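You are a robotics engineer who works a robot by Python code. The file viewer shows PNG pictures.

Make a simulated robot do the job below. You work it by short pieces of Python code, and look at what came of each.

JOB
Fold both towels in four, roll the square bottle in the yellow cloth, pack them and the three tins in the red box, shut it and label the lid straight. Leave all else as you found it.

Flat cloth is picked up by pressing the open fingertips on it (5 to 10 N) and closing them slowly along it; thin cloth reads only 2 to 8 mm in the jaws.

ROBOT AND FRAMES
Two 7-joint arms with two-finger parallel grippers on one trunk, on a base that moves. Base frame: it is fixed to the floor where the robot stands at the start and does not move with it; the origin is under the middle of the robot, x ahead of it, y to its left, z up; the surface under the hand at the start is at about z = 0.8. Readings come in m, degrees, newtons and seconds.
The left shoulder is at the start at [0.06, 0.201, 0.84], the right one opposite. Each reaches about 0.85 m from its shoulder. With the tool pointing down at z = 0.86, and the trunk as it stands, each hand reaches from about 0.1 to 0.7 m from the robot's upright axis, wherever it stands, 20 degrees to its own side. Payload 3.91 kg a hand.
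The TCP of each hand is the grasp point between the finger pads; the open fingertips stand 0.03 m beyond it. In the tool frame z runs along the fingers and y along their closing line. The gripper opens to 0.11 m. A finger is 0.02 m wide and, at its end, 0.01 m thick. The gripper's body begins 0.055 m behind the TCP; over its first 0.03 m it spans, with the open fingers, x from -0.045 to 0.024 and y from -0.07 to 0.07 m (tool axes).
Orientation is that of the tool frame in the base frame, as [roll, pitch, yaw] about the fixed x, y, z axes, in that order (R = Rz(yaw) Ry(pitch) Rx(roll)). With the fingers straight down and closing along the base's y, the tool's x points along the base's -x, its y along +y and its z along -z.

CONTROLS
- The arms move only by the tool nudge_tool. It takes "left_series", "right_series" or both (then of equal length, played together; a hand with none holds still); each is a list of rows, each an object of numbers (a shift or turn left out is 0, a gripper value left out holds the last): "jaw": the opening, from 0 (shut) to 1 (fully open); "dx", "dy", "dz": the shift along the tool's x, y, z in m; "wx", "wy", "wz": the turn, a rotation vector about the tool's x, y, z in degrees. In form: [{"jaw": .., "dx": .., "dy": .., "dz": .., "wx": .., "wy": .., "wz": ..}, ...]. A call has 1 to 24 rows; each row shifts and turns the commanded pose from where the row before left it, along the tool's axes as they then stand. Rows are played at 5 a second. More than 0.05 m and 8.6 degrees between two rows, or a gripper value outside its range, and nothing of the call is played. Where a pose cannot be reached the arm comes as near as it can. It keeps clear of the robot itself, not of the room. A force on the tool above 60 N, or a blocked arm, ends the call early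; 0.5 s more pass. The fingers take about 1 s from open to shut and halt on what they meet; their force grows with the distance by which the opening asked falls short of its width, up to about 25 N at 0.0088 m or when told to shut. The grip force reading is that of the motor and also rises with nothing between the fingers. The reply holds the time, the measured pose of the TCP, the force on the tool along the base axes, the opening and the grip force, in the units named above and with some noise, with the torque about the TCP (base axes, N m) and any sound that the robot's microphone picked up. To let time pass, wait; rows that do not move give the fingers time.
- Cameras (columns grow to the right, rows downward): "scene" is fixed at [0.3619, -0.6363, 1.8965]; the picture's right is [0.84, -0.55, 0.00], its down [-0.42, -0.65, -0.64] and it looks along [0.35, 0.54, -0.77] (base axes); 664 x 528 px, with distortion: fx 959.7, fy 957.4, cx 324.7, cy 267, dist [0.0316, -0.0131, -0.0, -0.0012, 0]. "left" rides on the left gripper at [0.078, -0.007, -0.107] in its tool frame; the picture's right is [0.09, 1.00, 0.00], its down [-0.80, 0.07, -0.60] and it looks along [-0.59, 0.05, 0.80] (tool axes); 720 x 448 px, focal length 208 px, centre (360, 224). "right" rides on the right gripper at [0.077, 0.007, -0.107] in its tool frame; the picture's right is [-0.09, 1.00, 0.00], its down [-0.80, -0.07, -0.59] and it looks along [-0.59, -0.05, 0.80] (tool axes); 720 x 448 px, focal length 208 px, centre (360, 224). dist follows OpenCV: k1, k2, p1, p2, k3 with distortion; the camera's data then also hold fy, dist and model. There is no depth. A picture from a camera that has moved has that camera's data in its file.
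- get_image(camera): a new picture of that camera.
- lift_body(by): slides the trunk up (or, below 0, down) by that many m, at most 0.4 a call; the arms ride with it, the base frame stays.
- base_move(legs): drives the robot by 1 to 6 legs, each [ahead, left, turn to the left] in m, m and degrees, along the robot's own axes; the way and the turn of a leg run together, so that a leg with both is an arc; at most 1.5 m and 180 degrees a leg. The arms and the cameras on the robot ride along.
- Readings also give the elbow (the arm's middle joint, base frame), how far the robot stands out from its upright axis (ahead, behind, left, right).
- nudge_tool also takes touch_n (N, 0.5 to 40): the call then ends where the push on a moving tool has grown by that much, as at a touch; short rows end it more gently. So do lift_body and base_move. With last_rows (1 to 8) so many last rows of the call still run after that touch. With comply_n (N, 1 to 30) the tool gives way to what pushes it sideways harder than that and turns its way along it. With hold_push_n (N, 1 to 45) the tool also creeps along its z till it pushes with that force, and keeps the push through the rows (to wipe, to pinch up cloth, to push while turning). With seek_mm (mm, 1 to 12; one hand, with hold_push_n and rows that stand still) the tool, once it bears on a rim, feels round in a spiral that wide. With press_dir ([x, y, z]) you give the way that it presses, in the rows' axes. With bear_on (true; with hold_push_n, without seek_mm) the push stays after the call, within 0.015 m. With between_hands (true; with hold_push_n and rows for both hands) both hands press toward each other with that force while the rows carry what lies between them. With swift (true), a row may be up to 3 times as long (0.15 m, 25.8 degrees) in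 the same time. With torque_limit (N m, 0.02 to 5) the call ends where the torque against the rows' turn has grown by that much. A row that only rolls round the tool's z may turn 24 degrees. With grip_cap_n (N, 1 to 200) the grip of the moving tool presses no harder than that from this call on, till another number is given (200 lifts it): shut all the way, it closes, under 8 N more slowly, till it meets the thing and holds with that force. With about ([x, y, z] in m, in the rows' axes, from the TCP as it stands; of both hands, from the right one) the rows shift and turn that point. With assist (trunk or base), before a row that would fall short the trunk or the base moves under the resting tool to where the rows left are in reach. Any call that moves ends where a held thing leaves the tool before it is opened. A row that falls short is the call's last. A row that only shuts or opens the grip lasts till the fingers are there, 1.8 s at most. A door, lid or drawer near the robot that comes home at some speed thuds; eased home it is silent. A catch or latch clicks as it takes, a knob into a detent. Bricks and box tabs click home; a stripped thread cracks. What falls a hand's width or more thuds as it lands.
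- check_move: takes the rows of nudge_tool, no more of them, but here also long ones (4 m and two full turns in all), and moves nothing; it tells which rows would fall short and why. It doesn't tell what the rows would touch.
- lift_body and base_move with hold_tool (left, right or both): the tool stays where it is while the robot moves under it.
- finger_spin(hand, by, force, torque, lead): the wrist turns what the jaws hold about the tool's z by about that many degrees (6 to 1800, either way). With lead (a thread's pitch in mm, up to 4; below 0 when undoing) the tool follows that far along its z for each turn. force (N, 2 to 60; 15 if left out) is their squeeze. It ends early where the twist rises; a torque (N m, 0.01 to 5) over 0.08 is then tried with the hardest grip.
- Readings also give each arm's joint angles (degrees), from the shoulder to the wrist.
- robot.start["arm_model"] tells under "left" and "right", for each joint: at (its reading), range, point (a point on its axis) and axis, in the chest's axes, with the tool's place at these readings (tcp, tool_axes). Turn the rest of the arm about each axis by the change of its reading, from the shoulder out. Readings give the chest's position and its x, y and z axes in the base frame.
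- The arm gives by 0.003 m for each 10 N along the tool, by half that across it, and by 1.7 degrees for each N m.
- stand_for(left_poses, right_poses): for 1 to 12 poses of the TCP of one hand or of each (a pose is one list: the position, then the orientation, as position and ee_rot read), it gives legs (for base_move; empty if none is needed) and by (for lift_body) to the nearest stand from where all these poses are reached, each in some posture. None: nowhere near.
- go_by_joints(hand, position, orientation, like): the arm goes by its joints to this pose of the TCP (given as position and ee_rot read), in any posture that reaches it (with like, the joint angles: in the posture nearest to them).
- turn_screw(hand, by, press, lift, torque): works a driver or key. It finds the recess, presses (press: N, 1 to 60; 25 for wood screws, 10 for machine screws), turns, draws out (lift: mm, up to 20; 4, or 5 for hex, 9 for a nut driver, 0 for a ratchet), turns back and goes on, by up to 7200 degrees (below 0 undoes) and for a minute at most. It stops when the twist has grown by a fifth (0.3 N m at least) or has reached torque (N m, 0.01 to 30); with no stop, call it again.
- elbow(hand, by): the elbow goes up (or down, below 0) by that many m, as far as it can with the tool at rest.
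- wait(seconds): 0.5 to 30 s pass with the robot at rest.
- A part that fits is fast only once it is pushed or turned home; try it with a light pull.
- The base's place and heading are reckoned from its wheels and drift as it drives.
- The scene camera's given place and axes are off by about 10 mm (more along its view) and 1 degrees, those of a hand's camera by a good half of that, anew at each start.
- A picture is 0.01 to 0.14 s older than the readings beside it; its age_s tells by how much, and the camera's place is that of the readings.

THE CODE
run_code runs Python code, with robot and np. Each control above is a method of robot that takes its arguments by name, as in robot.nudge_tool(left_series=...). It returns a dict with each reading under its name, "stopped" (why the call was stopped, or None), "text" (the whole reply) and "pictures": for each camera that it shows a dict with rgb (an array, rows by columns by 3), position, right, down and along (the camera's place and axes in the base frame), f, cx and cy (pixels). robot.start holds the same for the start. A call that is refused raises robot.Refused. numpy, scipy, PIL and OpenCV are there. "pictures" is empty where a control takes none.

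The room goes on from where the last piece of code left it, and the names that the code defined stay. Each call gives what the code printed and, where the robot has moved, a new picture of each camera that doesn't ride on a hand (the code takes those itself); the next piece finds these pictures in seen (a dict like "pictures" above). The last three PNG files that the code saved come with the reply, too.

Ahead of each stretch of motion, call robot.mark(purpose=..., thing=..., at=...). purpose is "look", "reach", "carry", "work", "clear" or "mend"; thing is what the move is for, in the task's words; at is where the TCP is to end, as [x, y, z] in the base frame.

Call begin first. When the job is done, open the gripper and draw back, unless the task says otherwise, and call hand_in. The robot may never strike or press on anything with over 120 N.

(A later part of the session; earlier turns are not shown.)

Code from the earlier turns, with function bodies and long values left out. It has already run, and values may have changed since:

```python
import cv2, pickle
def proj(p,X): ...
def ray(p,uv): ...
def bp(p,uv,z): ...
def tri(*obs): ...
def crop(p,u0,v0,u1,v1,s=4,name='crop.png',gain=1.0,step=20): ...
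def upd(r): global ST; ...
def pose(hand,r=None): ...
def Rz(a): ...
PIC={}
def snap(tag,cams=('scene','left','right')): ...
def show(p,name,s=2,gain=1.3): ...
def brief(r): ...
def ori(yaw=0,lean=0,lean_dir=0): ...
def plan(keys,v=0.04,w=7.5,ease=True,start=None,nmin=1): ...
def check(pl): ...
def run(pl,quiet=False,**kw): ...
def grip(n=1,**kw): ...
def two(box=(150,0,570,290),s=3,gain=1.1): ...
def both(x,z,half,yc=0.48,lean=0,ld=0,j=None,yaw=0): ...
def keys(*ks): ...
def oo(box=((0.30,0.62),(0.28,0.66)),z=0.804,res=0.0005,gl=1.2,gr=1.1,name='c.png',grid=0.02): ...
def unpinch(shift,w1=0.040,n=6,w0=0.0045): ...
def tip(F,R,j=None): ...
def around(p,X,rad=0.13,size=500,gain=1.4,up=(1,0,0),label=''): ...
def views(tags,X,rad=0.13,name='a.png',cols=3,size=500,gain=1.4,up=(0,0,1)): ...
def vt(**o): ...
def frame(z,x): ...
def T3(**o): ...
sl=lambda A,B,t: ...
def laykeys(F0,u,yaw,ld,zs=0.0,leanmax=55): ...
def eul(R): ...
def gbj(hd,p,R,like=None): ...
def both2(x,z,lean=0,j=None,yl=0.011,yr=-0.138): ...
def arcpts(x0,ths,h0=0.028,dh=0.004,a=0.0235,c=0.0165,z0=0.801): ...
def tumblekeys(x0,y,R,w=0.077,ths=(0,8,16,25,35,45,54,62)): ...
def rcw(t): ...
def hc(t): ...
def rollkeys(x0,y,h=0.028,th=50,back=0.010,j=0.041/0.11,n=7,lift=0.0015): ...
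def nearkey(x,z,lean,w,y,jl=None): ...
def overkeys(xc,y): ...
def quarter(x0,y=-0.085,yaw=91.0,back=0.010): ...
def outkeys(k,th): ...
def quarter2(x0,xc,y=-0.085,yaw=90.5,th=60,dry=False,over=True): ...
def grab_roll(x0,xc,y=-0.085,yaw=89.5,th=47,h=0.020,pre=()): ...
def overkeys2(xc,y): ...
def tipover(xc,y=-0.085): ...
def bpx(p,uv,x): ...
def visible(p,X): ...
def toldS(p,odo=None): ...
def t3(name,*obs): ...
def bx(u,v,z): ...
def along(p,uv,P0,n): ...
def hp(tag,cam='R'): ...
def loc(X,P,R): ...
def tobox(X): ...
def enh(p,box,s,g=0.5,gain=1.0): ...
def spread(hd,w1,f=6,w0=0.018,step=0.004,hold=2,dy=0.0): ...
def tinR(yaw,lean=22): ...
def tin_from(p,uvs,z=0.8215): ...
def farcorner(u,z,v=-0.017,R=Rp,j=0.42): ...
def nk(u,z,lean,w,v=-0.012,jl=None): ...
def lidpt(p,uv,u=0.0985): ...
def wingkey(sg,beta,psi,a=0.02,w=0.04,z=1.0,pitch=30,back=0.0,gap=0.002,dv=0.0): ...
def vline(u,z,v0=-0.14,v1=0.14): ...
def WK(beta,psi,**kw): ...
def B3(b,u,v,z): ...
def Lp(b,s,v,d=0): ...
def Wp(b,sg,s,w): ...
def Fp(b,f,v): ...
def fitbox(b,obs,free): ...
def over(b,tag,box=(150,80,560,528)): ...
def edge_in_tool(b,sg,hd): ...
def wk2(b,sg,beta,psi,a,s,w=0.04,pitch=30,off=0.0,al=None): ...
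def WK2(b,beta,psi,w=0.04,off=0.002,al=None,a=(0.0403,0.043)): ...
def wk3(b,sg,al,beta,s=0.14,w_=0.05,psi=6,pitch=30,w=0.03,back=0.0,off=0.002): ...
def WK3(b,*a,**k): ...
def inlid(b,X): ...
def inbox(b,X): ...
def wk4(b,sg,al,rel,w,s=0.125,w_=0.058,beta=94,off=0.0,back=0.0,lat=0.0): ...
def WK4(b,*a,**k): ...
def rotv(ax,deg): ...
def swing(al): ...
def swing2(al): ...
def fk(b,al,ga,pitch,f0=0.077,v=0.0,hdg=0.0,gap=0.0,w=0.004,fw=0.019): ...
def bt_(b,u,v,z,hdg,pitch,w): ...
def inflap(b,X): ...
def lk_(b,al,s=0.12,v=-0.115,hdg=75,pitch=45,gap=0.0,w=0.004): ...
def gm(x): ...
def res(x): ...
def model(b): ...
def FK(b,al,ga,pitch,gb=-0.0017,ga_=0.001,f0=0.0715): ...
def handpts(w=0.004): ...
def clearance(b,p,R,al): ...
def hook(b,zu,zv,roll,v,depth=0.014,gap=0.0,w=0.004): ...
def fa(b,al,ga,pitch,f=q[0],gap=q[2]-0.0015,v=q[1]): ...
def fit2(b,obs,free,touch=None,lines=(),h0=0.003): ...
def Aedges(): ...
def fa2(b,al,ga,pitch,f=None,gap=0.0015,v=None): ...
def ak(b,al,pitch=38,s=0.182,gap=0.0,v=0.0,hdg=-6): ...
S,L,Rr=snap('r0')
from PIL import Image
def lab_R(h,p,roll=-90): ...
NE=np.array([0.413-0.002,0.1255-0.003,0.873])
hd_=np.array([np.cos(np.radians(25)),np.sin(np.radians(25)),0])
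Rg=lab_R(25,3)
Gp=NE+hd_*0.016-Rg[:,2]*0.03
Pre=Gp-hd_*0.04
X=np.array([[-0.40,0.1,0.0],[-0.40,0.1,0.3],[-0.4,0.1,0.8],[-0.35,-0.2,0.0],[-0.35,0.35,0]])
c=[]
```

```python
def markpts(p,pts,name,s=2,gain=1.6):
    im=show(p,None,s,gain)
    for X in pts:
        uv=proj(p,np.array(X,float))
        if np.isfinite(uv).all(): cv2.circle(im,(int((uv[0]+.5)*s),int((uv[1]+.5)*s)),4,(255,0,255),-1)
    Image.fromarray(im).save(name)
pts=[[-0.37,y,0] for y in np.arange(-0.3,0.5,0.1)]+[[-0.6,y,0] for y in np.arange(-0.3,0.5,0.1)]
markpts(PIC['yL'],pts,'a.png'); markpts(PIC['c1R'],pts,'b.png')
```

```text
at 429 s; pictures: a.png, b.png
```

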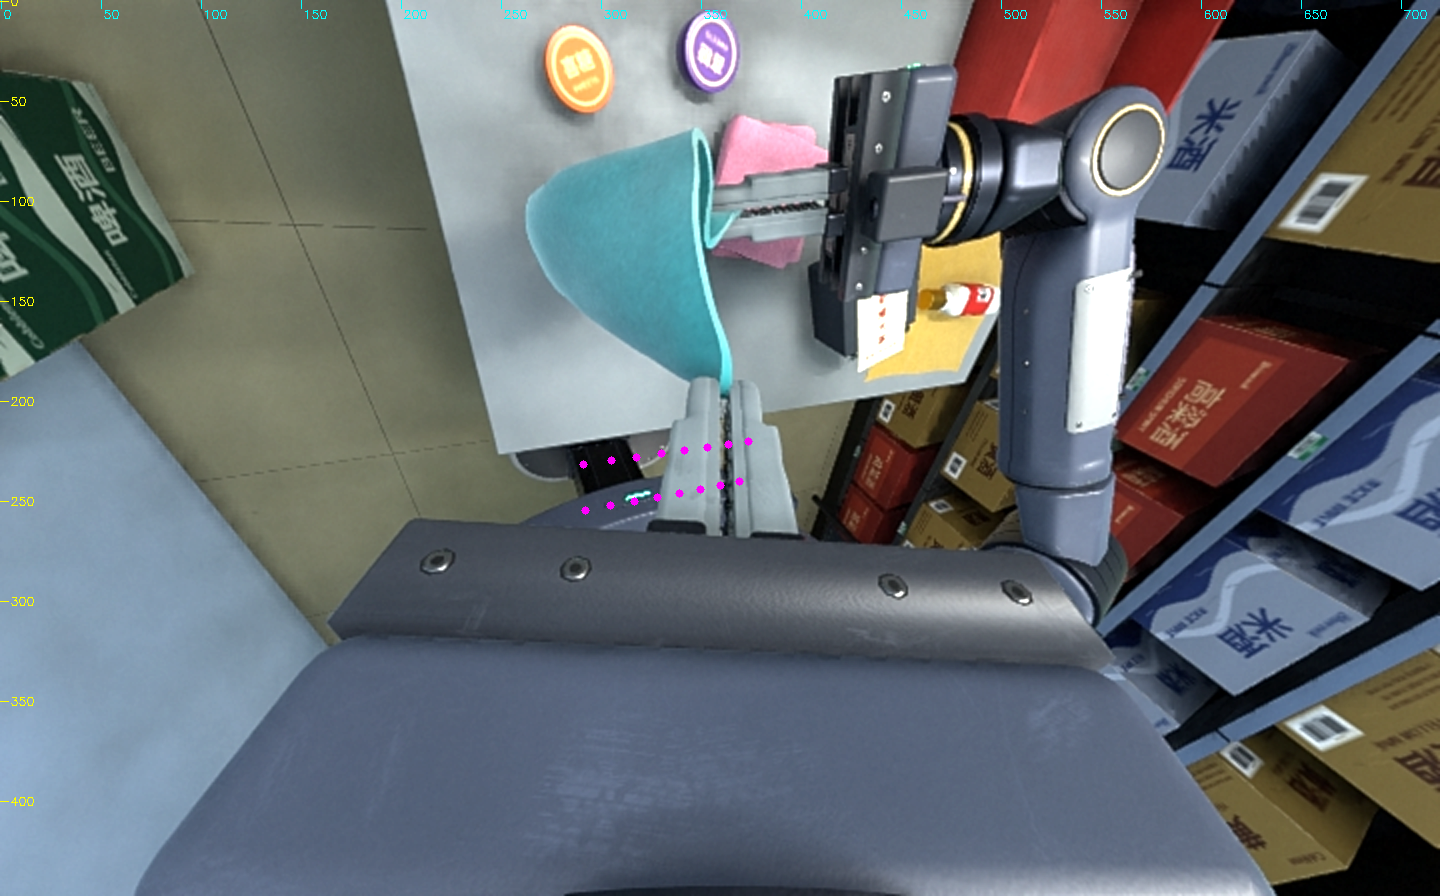

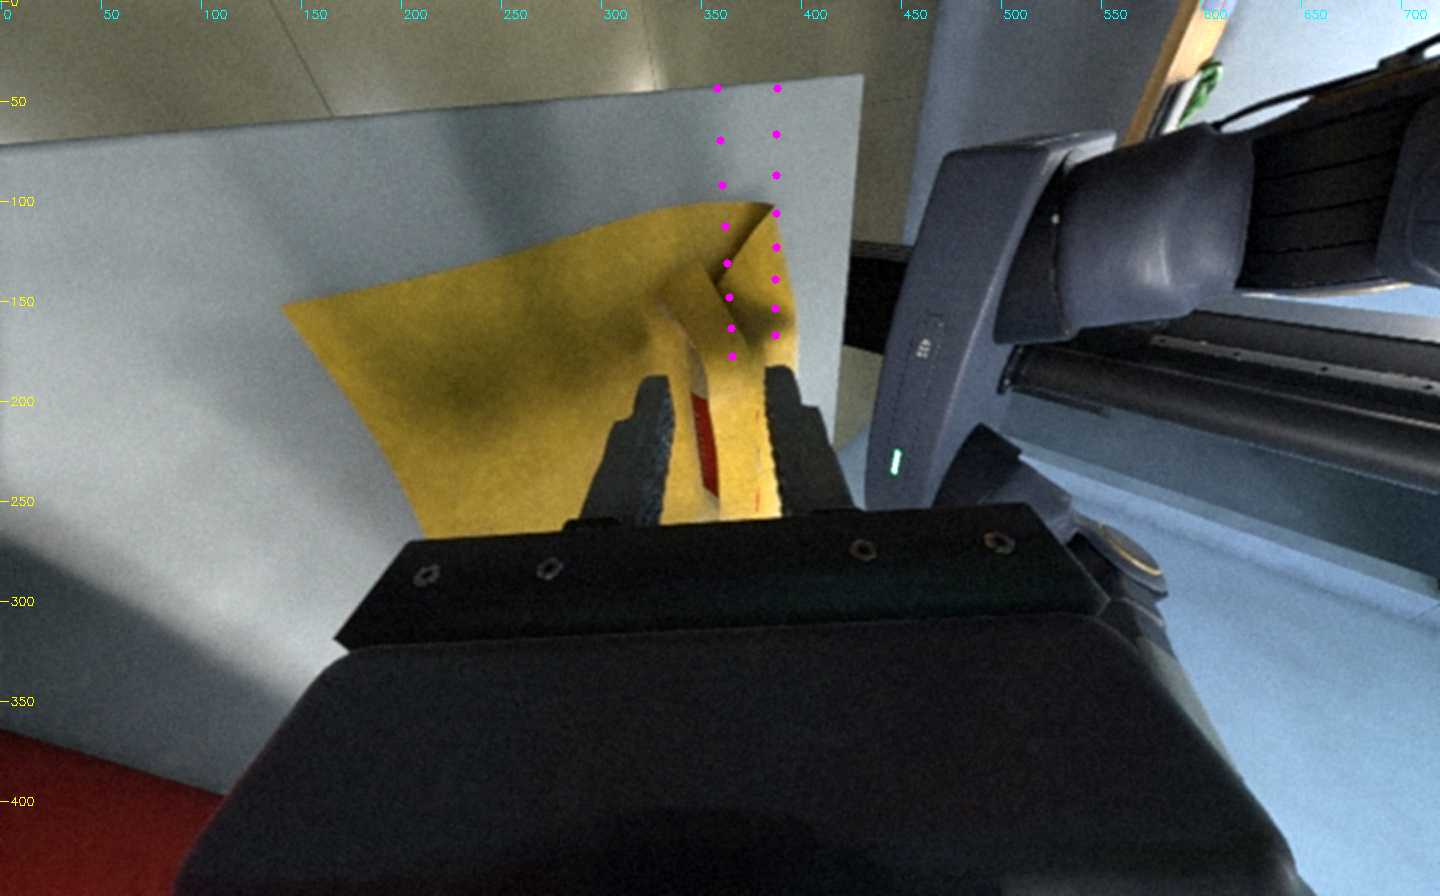

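```python
for uv in [(465,20),(452,115),(430,200)]: print(bp(PIC['c1R'],uv,0))
BACK=0.23; sh=np.array([BACK,0,0])
pL,RL=pose('left'); pR,RR=pose('right')
pl=plan({'left':[(pL+[-0.002,0.004,0.03],None,None),((0.71,0.10,0.995),ori(-25,48,-25),None),((0.74,0.29,1.03),ori(-50,45,-50),None)],
         'right':[(pR+[-0.012,0.015,0.005],None,None),((0.67,-0.13,1.01),sl(RR,Rg,0.5),0.18),(Pre+sh+[0,-0.02,0.115],Rg,0.25)]})
check(pl)
for i in range(len(pl['left'])): print(pl['left'][i][0].round(3),pl['right'][i][0].round(3))
```

```text
[-1.4854 -0.4274  0.    ]
[-1.5463  0.2104  0.    ]
[-1.3637  1.0432  0.    ]
15 rows; check: every row is in reach
[ 0.7   -0.049  0.916] [ 0.743 -0.265  1.002]
[ 0.698 -0.047  0.939] [ 0.735 -0.255  1.006]
[ 0.698 -0.038  0.956] [ 0.723 -0.237  1.008]
[ 0.699 -0.022  0.966] [ 0.713 -0.22   1.009]
[ 0.701 -0.001  0.974] [ 0.704 -0.203  1.009]
[0.703 0.024 0.98 ] [ 0.696 -0.186  1.01 ]
[0.705 0.051 0.985] [ 0.687 -0.168  1.01 ]
[0.708 0.078 0.99 ] [ 0.678 -0.149  1.01 ]
[0.71  0.104 0.996] [ 0.668 -0.127  1.01 ]
[0.713 0.129 1.002] [ 0.658 -0.101  1.009]
[0.717 0.156 1.008] [ 0.647 -0.073  1.007]
[0.722 0.185 1.013] [ 0.635 -0.043  1.004]
[0.726 0.214 1.019] [ 0.623 -0.01   1.001]
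[0.732 0.244 1.023] [0.611 0.025 0.996]
[0.737 0.276 1.028] [0.598 0.062 0.992]
[0.74 0.29 1.03] [0.592 0.08  0.99 ]
at 429 s; pictures: scene
```

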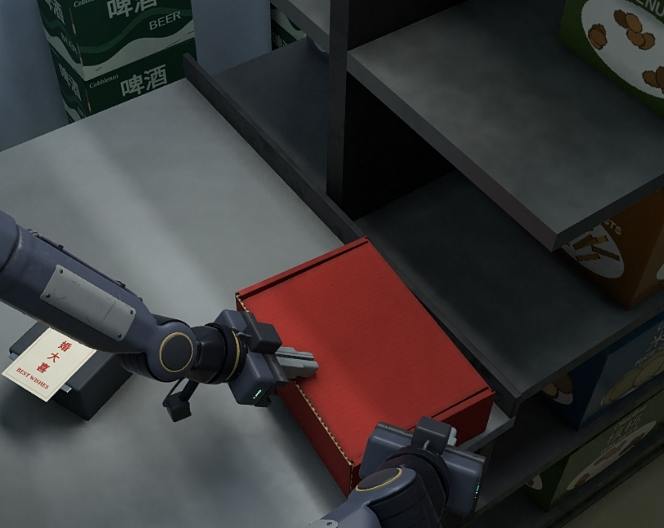

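```python
robot.mark(purpose='reach',thing='label',at=[float(x) for x in Gp])
r=run(pl)
if not r['stopped']:
    S0,L0,R0=snap('r1')
    r=upd(robot.base_move(legs=[[-BACK,0,0]])); brief(r)
S,L,Rr=snap('r2'); show(L,'a.png'); show(Rr,'b.png')
```

```text
t 433.6 stopped: None
  left [0.7401 0.2904 1.029 ] [-179.8   45.4  130.1] F [-1.2 -1.1 -1.8] w 0.0035 g 0.0 q [ 35  42  39  94 -10  25 -57]
  right [0.5916 0.0784 0.9884] [-92.9  -0.4 -64.8] F [-0.3  0.4  0.7] w 0.0272 g 0.0 q [  15   69   21  136  -24  -91 -136]
   left joints allow a turn about the tool's z of: [150.0, -280.0] | right joints allow a turn about the tool's z of: [360.0, -130.0] | trunk travel left (down, up): [-0.572, 0.018] | robot x, y, heading: [0.1518, 0.116, -0.4] | chest position: [0.1542, 0.1159, 1.1282]
  miss left [ 0.1  0.4 -1. ] 0.4
  miss right [-0.5 -1.3 -1.2] 0.5
t 435.6 stopped: None
  left [0.5099 0.2912 1.029 ] [179.9  45.1 129.8] F [-1.2 -0.8 -1.5] w 0.0035 g 0.0 q [ 35  42  38  94 -10  25 -57]
  right [0.3612 0.0795 0.9887] [-92.9  -0.4 -64.7] F [-0.2  0.4  0.7] w 0.0272 g 0.0 q [  15   69   21  136  -24  -91 -136]
   trunk travel left (down, up): [-0.572, 0.018] | robot x, y, heading: [-0.0768, 0.1158, -0.2] | chest position: [-0.0762, 0.1168, 1.1281]
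at 436 s; pictures: scene, a.png, b.png
```

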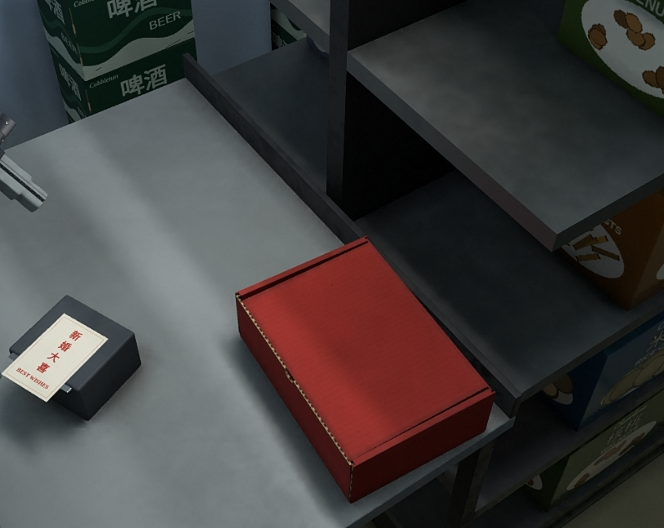

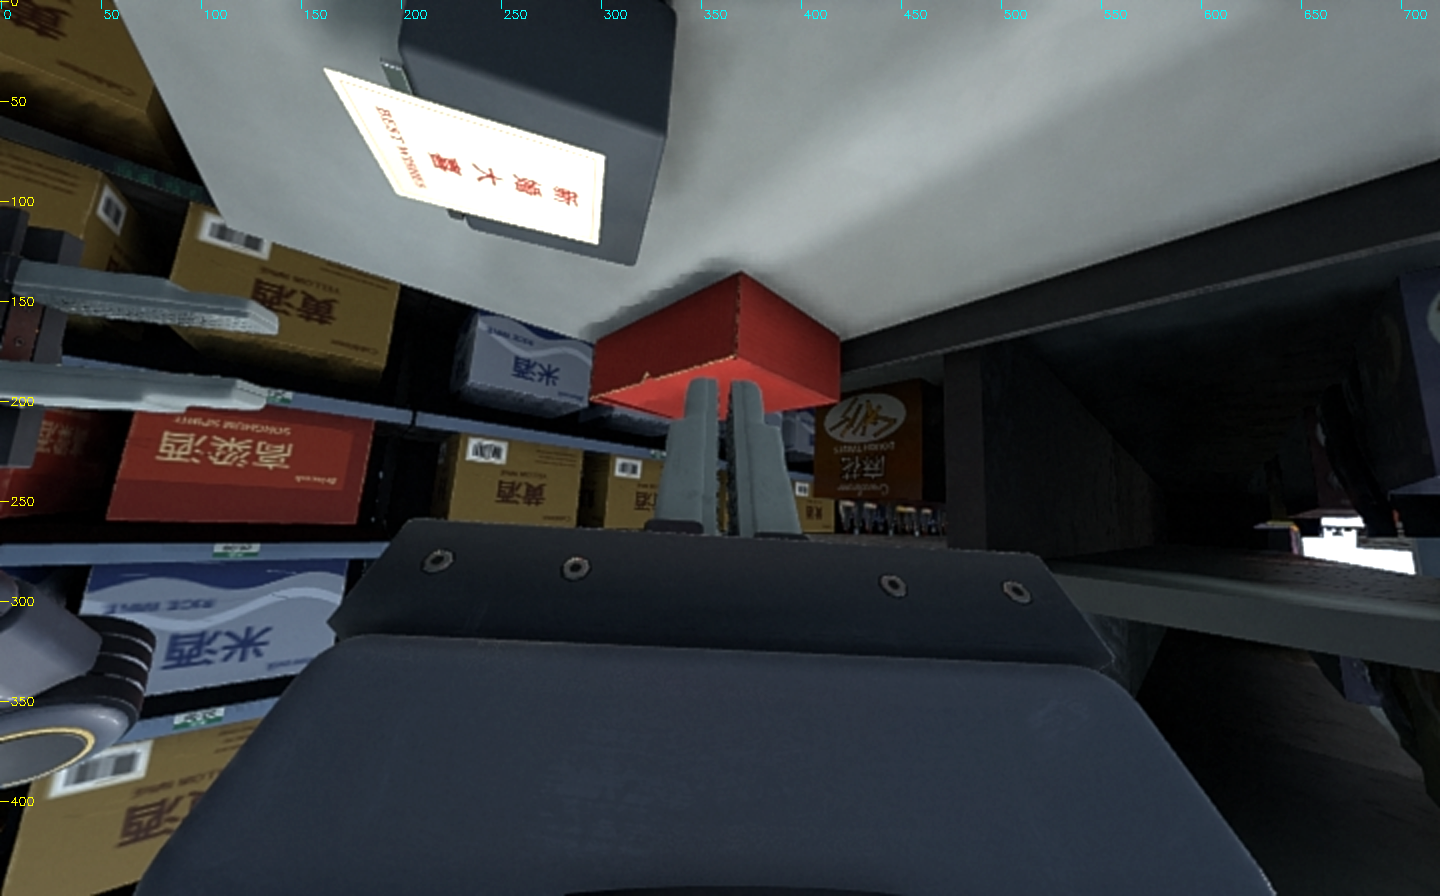

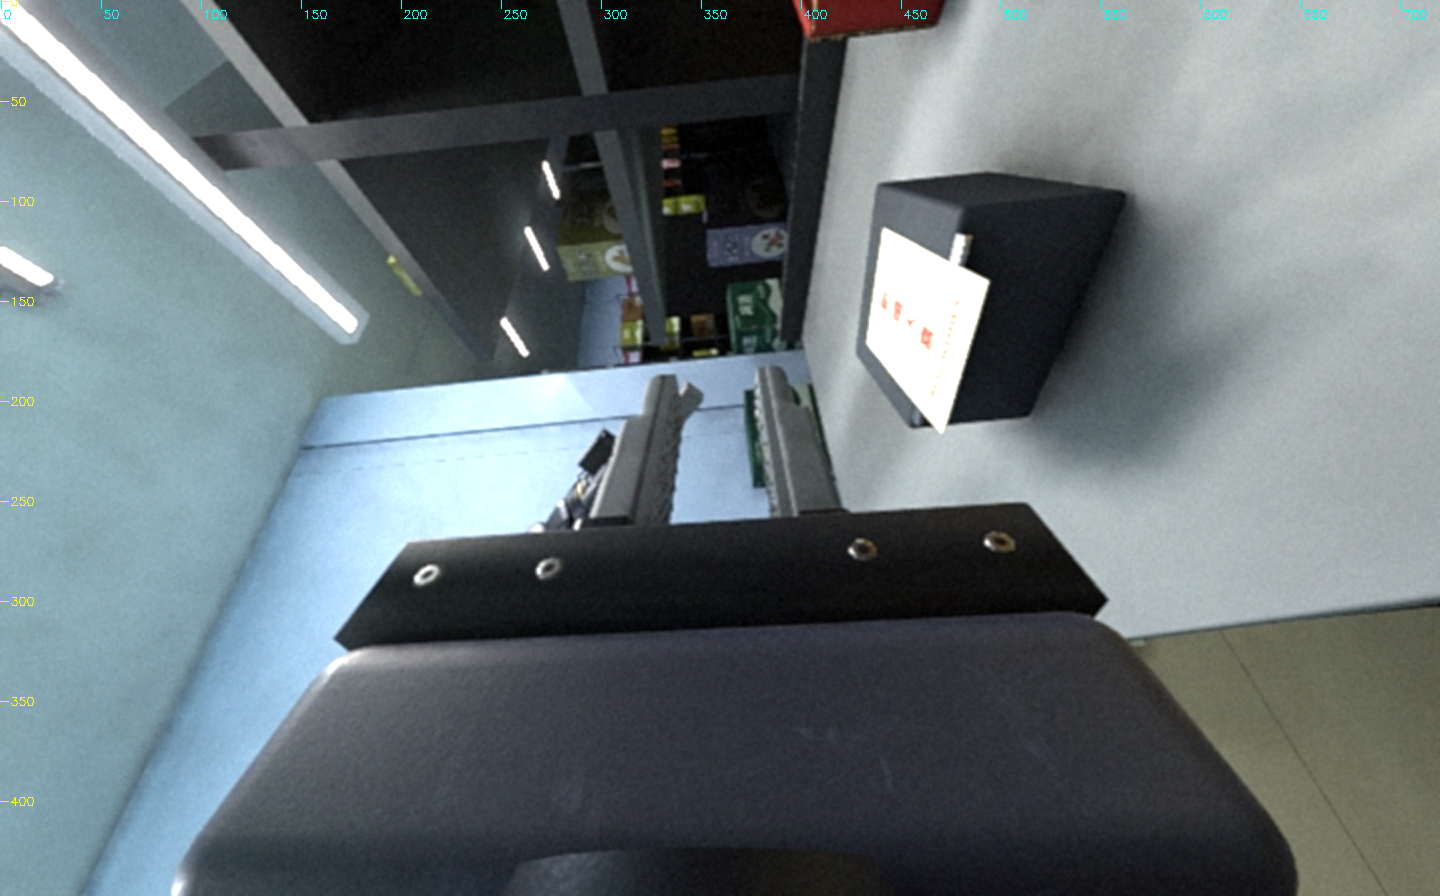

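```python
crop(L,150,15,340,145,s=7,name='a.png',step=10); crop(Rr,415,80,575,230,s=7,name='b.png',step=10); crop(S,0,285,150,425,s=7,name='c.png',gain=1.3,step=10);
```

```text
at 436 s; pictures: a.png, b.png, c.png
```

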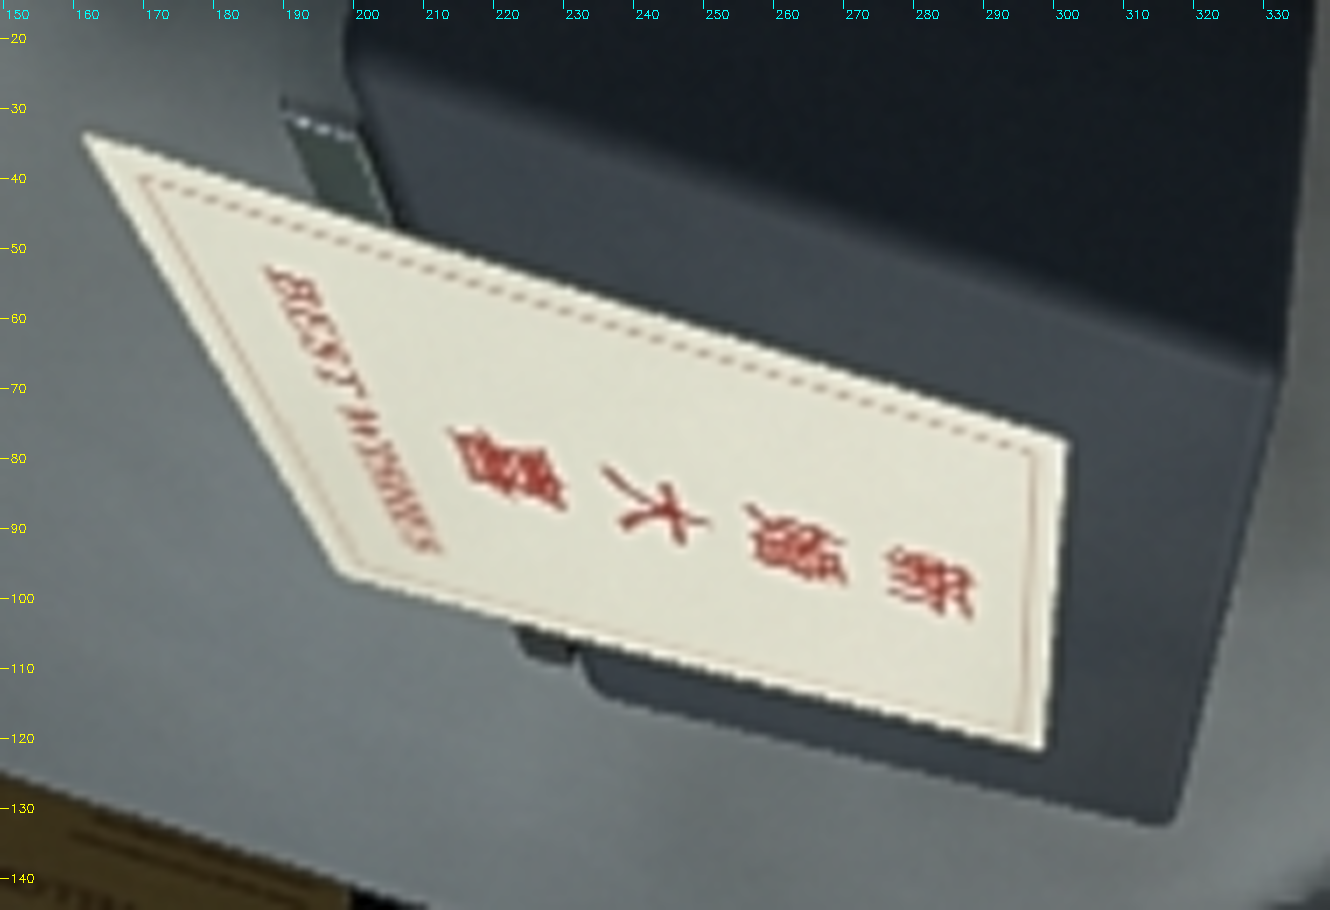

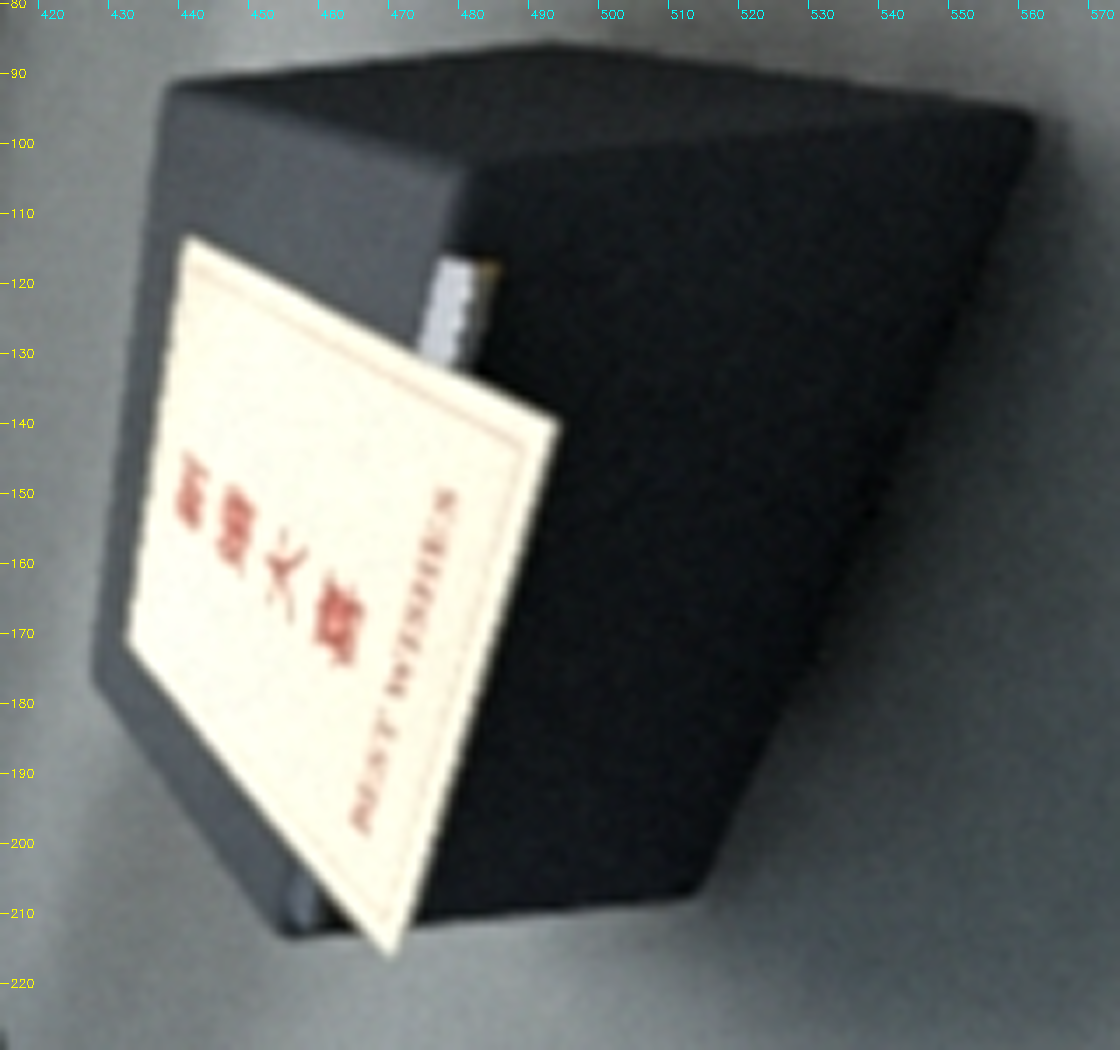

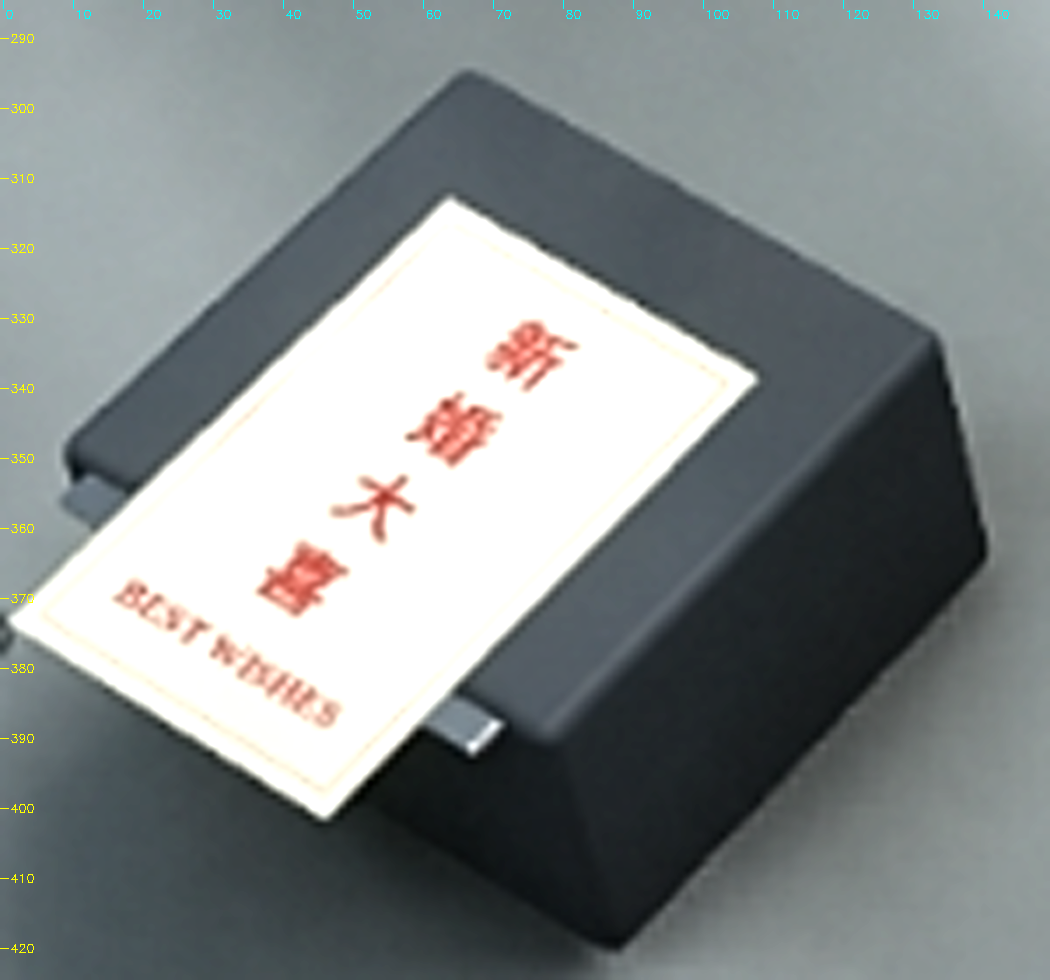

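```python
def px(u0,v0,s): return lambda x,y:(u0+x/s-0.5,v0+y/s-0.5)
a=px(150,15,7); b_=px(415,80,7); c_=px(0,285,7)
OBS={'NL':(a(81,131),b_(393,961),c_(7,622)),'NR':(a(340,577),b_(561,422),c_(326,823)),'FR':(a(1045,751),b_(186,235),c_(759,378)),'FL':(a(1070,441),b_(127,642),c_(450,195))}
LC={}
for k,(l,r_,s_) in OBS.items():
    X,e=tri((L,l),(Rr,r_)); LC[k]=X; print(k,X.round(4),e,'scene@z',bp(toldS(S),s_,X[2]).round(4), 'L@.873',bp(L,l,.873).round(4),'R@.873',bp(Rr,r_,.873).round(4))
print('plate R',tri((L,a(527,657)),(Rr,b_(476,260))), 'plateL',bp(L,a(287,115),0.872))
for p_,q_ in(('NL','FL'),('NR','FR'),('NR','NL'),('FR','FL')):
    d=LC[q_]-LC[p_]; print(p_,q_,np.linalg.norm(d).round(4),np.degrees(np.arctan2(d[1],d[0])).round(2),d[2].round(4))
print('table', tri((L,a(0,0)),(Rr,b_(0,0))) if 0 else '')
print('disp bottom near right',tri((toldS(S),c_(615,952)),(Rr,b_(1036,120))))
```

```text
NL [0.3969 0.1605 0.8763] [array([-1.6, -1.5]), array([-0.5, -1. ])] scene@z [0.395  0.1544 0.8763] L@.873 [0.3974 0.1554 0.873 ] R@.873 [0.3986 0.1662 0.873 ]
NR [0.4282 0.0907 0.8754] [array([-0.4, -0.5]), array([-0.5, -0.5])] scene@z [0.4265 0.0848 0.8754] L@.873 [0.4287 0.0859 0.873 ] R@.873 [0.4303 0.0932 0.873 ]
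FR [0.5309 0.138  0.8773] [array([0.2, 0.5]), array([0.4, 0.3])] scene@z [0.5303 0.1315 0.8773] L@.873 [0.5329 0.1327 0.873 ] R@.873 [0.5414 0.1452 0.873 ]
FL [0.4993 0.2073 0.8783] [array([0.1, 0.4]), array([0.1, 0.1])] scene@z [0.4992 0.2009 0.8783] L@.873 [0.5014 0.2021 0.873 ] R@.873 [0.5096 0.2193 0.873 ]
plate R (array([0.4554, 0.0901, 0.8752]), [array([0.2, 0.3]), array([0.3, 0.3])]) plateL [0.415 0.175 0.872]
NL FL 0.1126 24.57 0.002
NR FR 0.113 24.72 0.0019
NR NL 0.0765 114.14 0.0009
FR FL 0.0762 114.49 0.001
table 
disp bottom near right (array([0.4655, 0.0839, 0.8031]), [array([-1. , -1.9]), array([ 3.9, -2.9])])
at 436 s; pictures: none, as the robot has not moved
```

```python
HL=24.6; hd_=np.array([np.cos(np.radians(HL)),np.sin(np.radians(HL)),0]); NE=np.array([0.4125,0.1256,0.876])
Rg=lab_R(HL,3); Gp=NE+hd_*0.018-Rg[:,2]*0.03+[0,0,-0.0005]; Pre=Gp-hd_*0.03
print(Gp,Pre)
pl=plan({'right':[(Pre-hd_*0.010+[0,0,0.035],Rg,0.25),(Pre,Rg,0.25)]},v=0.025)
r=check(pl)
if 'every row' in r['text']:
    robot.mark(purpose='reach',thing='label',at=[float(x) for x in Gp])
    r=run(pl)
    S,L,Rr=snap('r3'); crop(L,0,0,360,224,s=4,name='a.png'); crop(Rr,260,60,480,280,s=5,name='b.png',gain=1.3,step=10)
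```

```text
[0.4016 0.1206 0.8771] [0.3743 0.1081 0.8771]
6 rows; check: every row is in reach
t 437.2 stopped: None
  left [0.5103 0.2913 1.0287] [179.9  45.1 129.8] F [-1.1 -0.5 -1.3] w 0.0035 g 0.1 q [ 35  42  38  94 -10  25 -57]
  right [0.3741 0.1079 0.8772] [-92.9  -0.1 -65.2] F [0.  0.6 0.6] w 0.0272 g 0.0 q [  13   89   14  118  -31  -95 -134]
   right joints allow a turn about the tool's z of: [350.0, -120.0] | trunk travel left (down, up): [-0.572, 0.018] | robot x, y, heading: [-0.0766, 0.1158, -0.2] | chest position: [-0.0756, 0.1169, 1.1298]
  miss right [-0.2 -0.2  0.1] 0.2
at 437 s; pictures: scene, a.png, b.png
```

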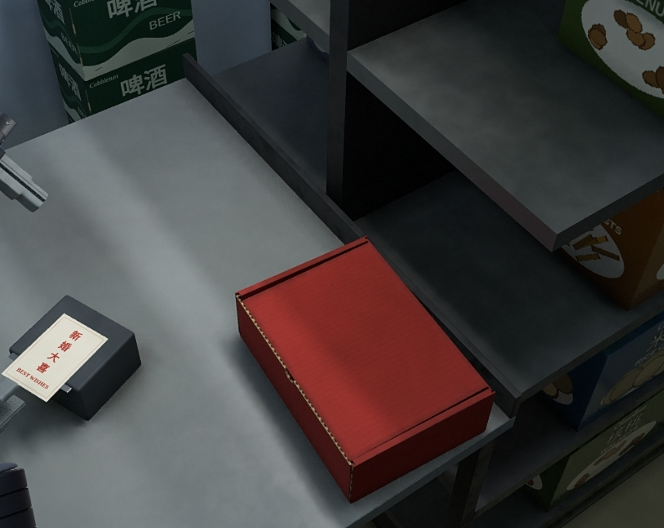

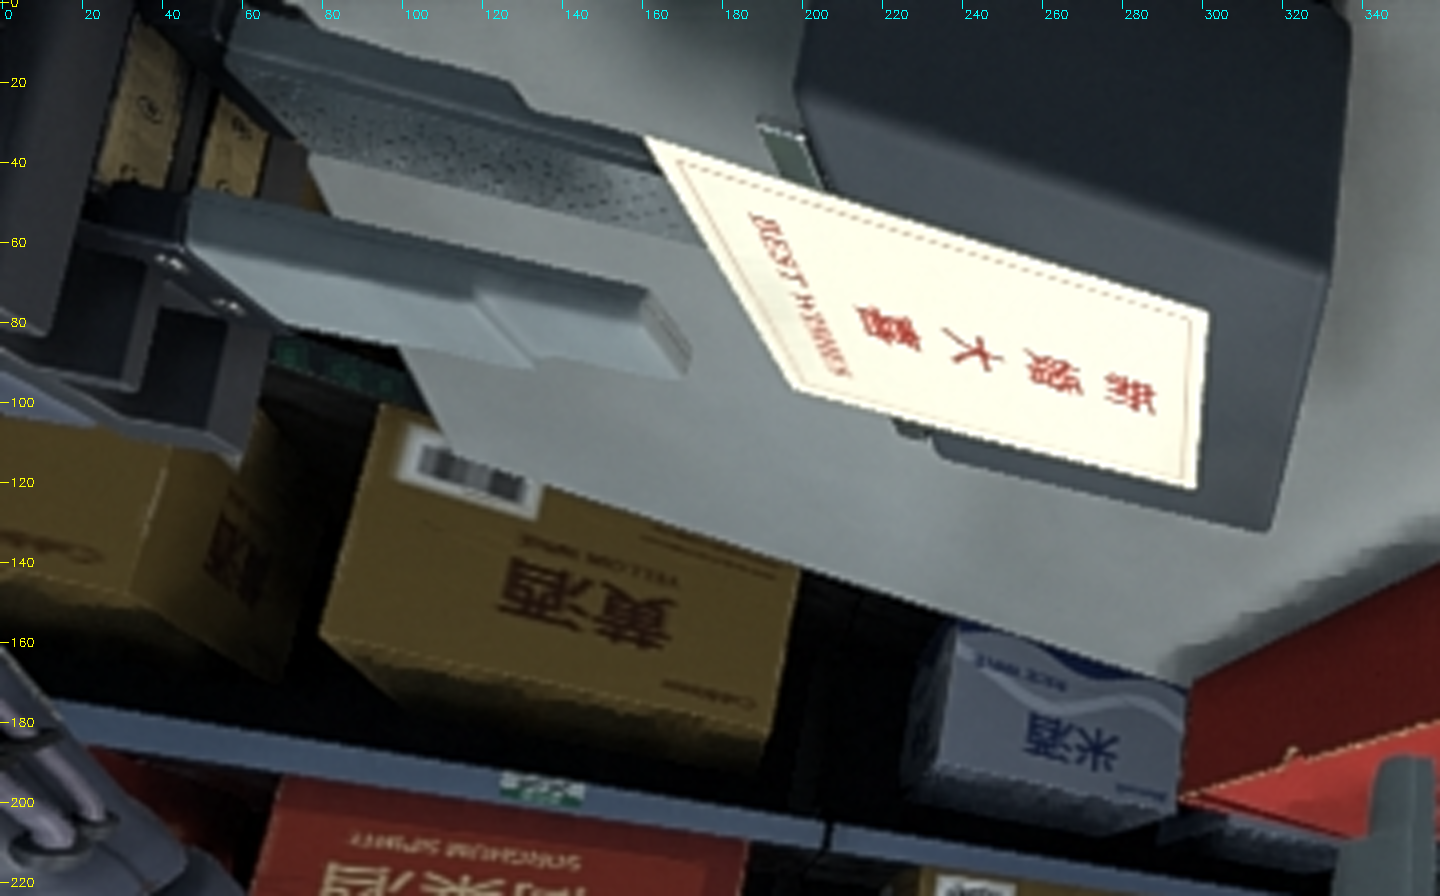

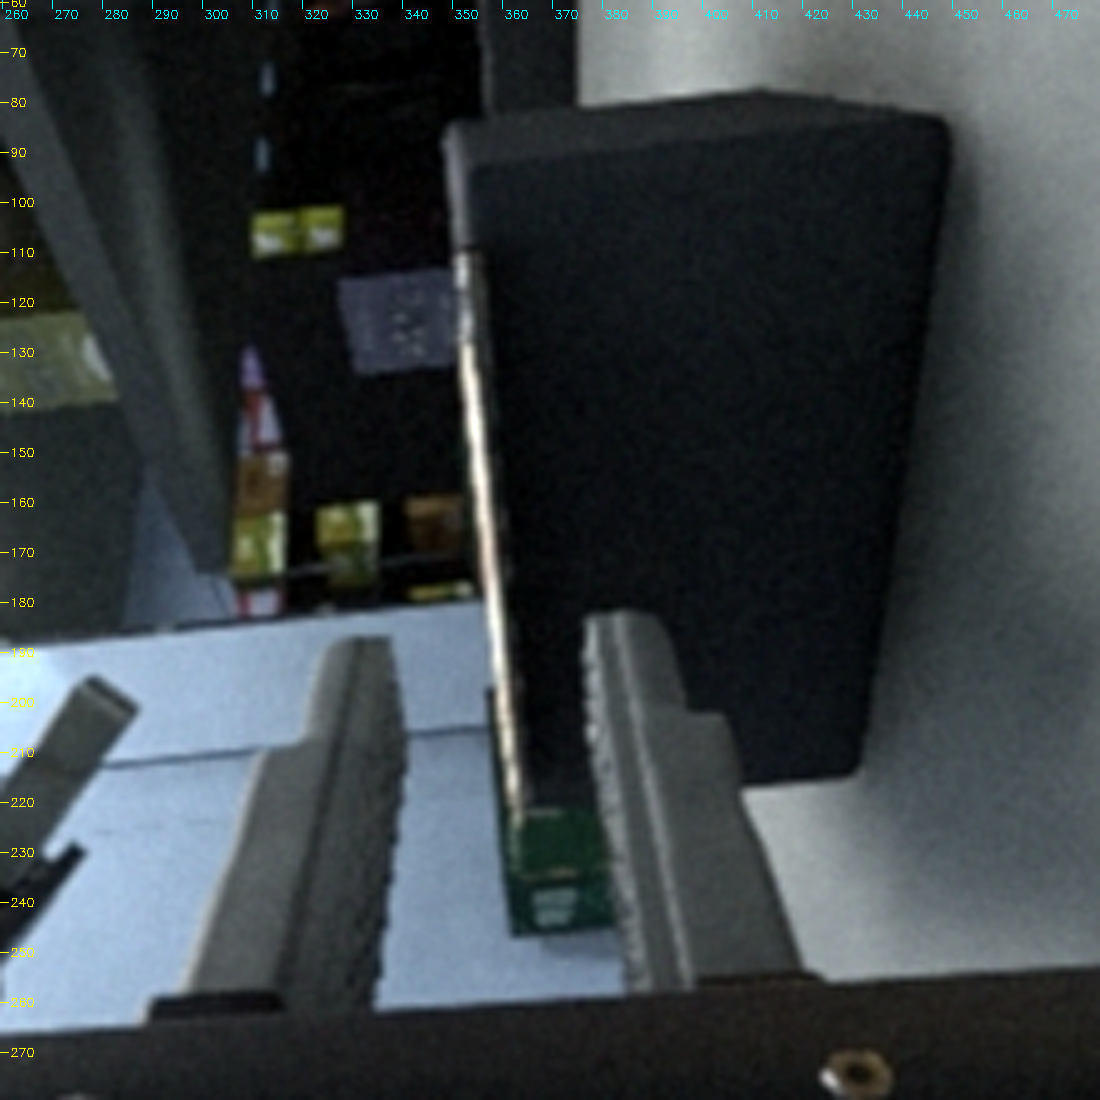

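```python
pR,RR=pose('right')
def onplane(p,uv,P0,n):
    d=ray(p,uv); return p['position']+d*((P0-p['position'])@n)/(d@n)
for uv in [(358.6,170),(363.3,224),(360.8,200)]: print(onplane(Rr,uv,NE,hd_).round(4))
for k in LC: print(k,proj(Rr,LC[k]).round(1))
for x in(0.01,-0.01):
    for y in(-0.0136,0.0136): print(x,y,proj(Rr,pR+RR@np.array([x,y,0.03])).round(1))
print(Rr['position'])
crop(Rr,315,150,405,235,s=12,name='b.png',gain=1.3,step=5);
```

```text
[0.4184 0.1127 0.8752]
[0.3974 0.1585 0.8759]
[0.4077 0.1361 0.8759]
NL [363.  225.6]
NR [354.9 135.9]
FR [350.2 109.1]
FL [356.3 174. ]
0.01 -0.0136 [340.1 184.2]
0.01 0.0136 [378.6 180.9]
-0.01 -0.0136 [344.1 208. ]
-0.01 0.0136 [379.7 205.1]
[ 0.3106 -0.0039  0.8758]
at 437 s; pictures: b.png
```

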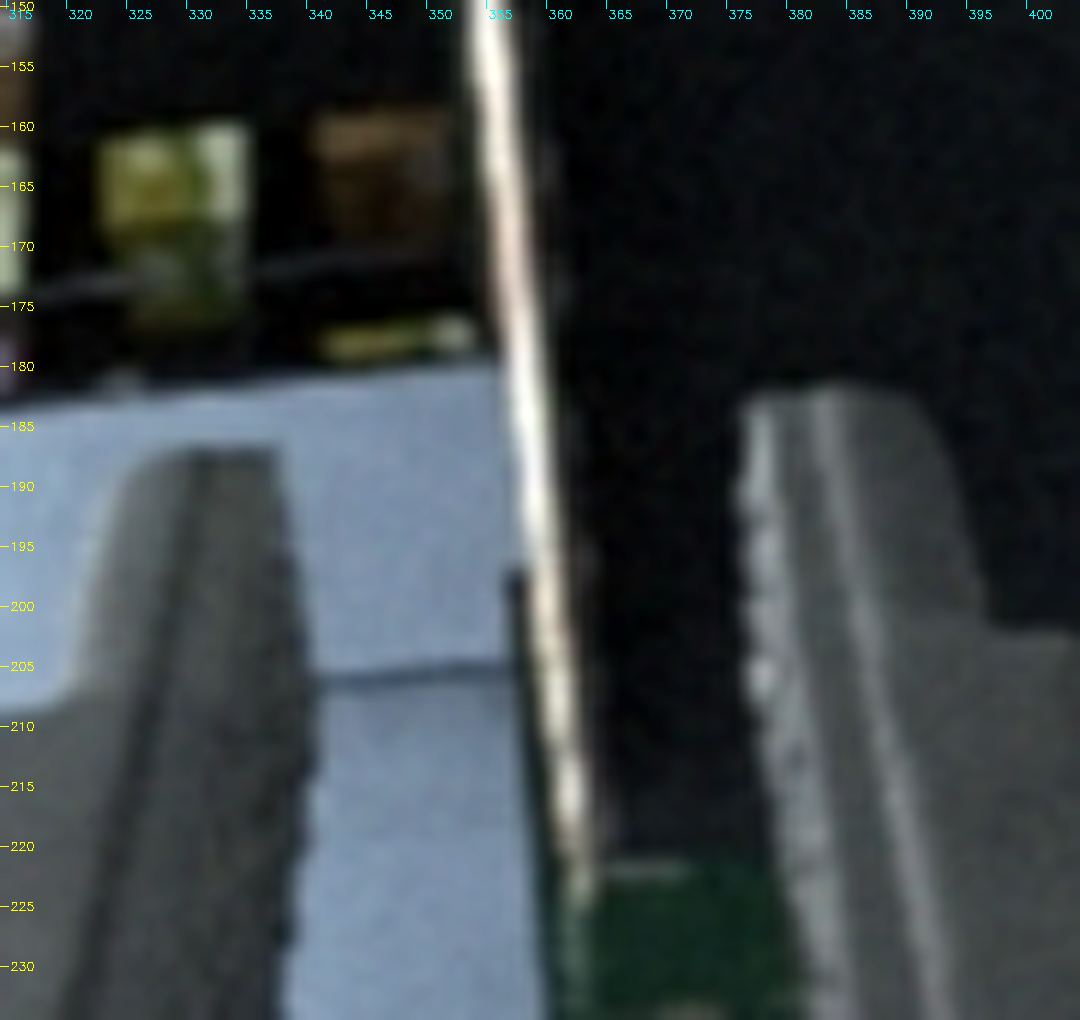

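```python
Gp=Gp+[0,0,-0.0011]
pl=plan({'right':[(Gp,lab_R(HL,2.6),0.13)]},v=0.012)
r=run(pl,touch_n=4)
if not r['stopped']:
    S,L,Rr=snap('r4'); crop(Rr,300,100,420,260,s=7,name='a.png',gain=1.3,step=10)
    r=grip(right=0.0)
    S,L,Rr=snap('r5'); crop(Rr,300,60,460,260,s=5,name='b.png',gain=1.3,step=10); crop(L,0,0,360,224,s=4,name='c.png')
```

```text
t 439.1 stopped: None
  left [0.5103 0.2913 1.0288] [179.9  45.1 129.8] F [-1.1 -0.5 -1.3] w 0.0035 g 0.2 q [ 35  42  38  94 -10  25 -57]
  right [0.4026 0.121  0.8755] [-92.7   0.2 -65.6] F [-0.4  0.4  0.4] w 0.0132 g 0.1 q [  12   89   16  113  -28  -90 -133]
   right joints allow a turn about the tool's z of: [350.0, -120.0] | trunk travel left (down, up): [-0.572, 0.018] | robot x, y, heading: [-0.0766, 0.1158, -0.2] | chest position: [-0.0756, 0.1169, 1.1298]
  miss right [ 1.   0.4 -0.5] 0.3
t 439.9 stopped: None
  left [0.5102 0.2914 1.0289] [179.9  45.1 129.8] F [-0.9 -0.8 -1.5] w 0.0035 g 0.1 q [ 35  42  38  94 -10  25 -57]
  right [0.4021 0.1213 0.877 ] [-92.5   0.1 -65.6] F [-1.   2.7  2.9] w 0.0002 g 24.4 q [  12   88   16  113  -28  -90 -133]
   right joints allow a turn about the tool's z of: [350.0, -120.0] | trunk travel left (down, up): [-0.572, 0.018] | robot x, y, heading: [-0.0766, 0.1158, -0.2] | chest position: [-0.0759, 0.117, 1.1298]
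at 440 s; pictures: scene, a.png, b.png, c.png
```

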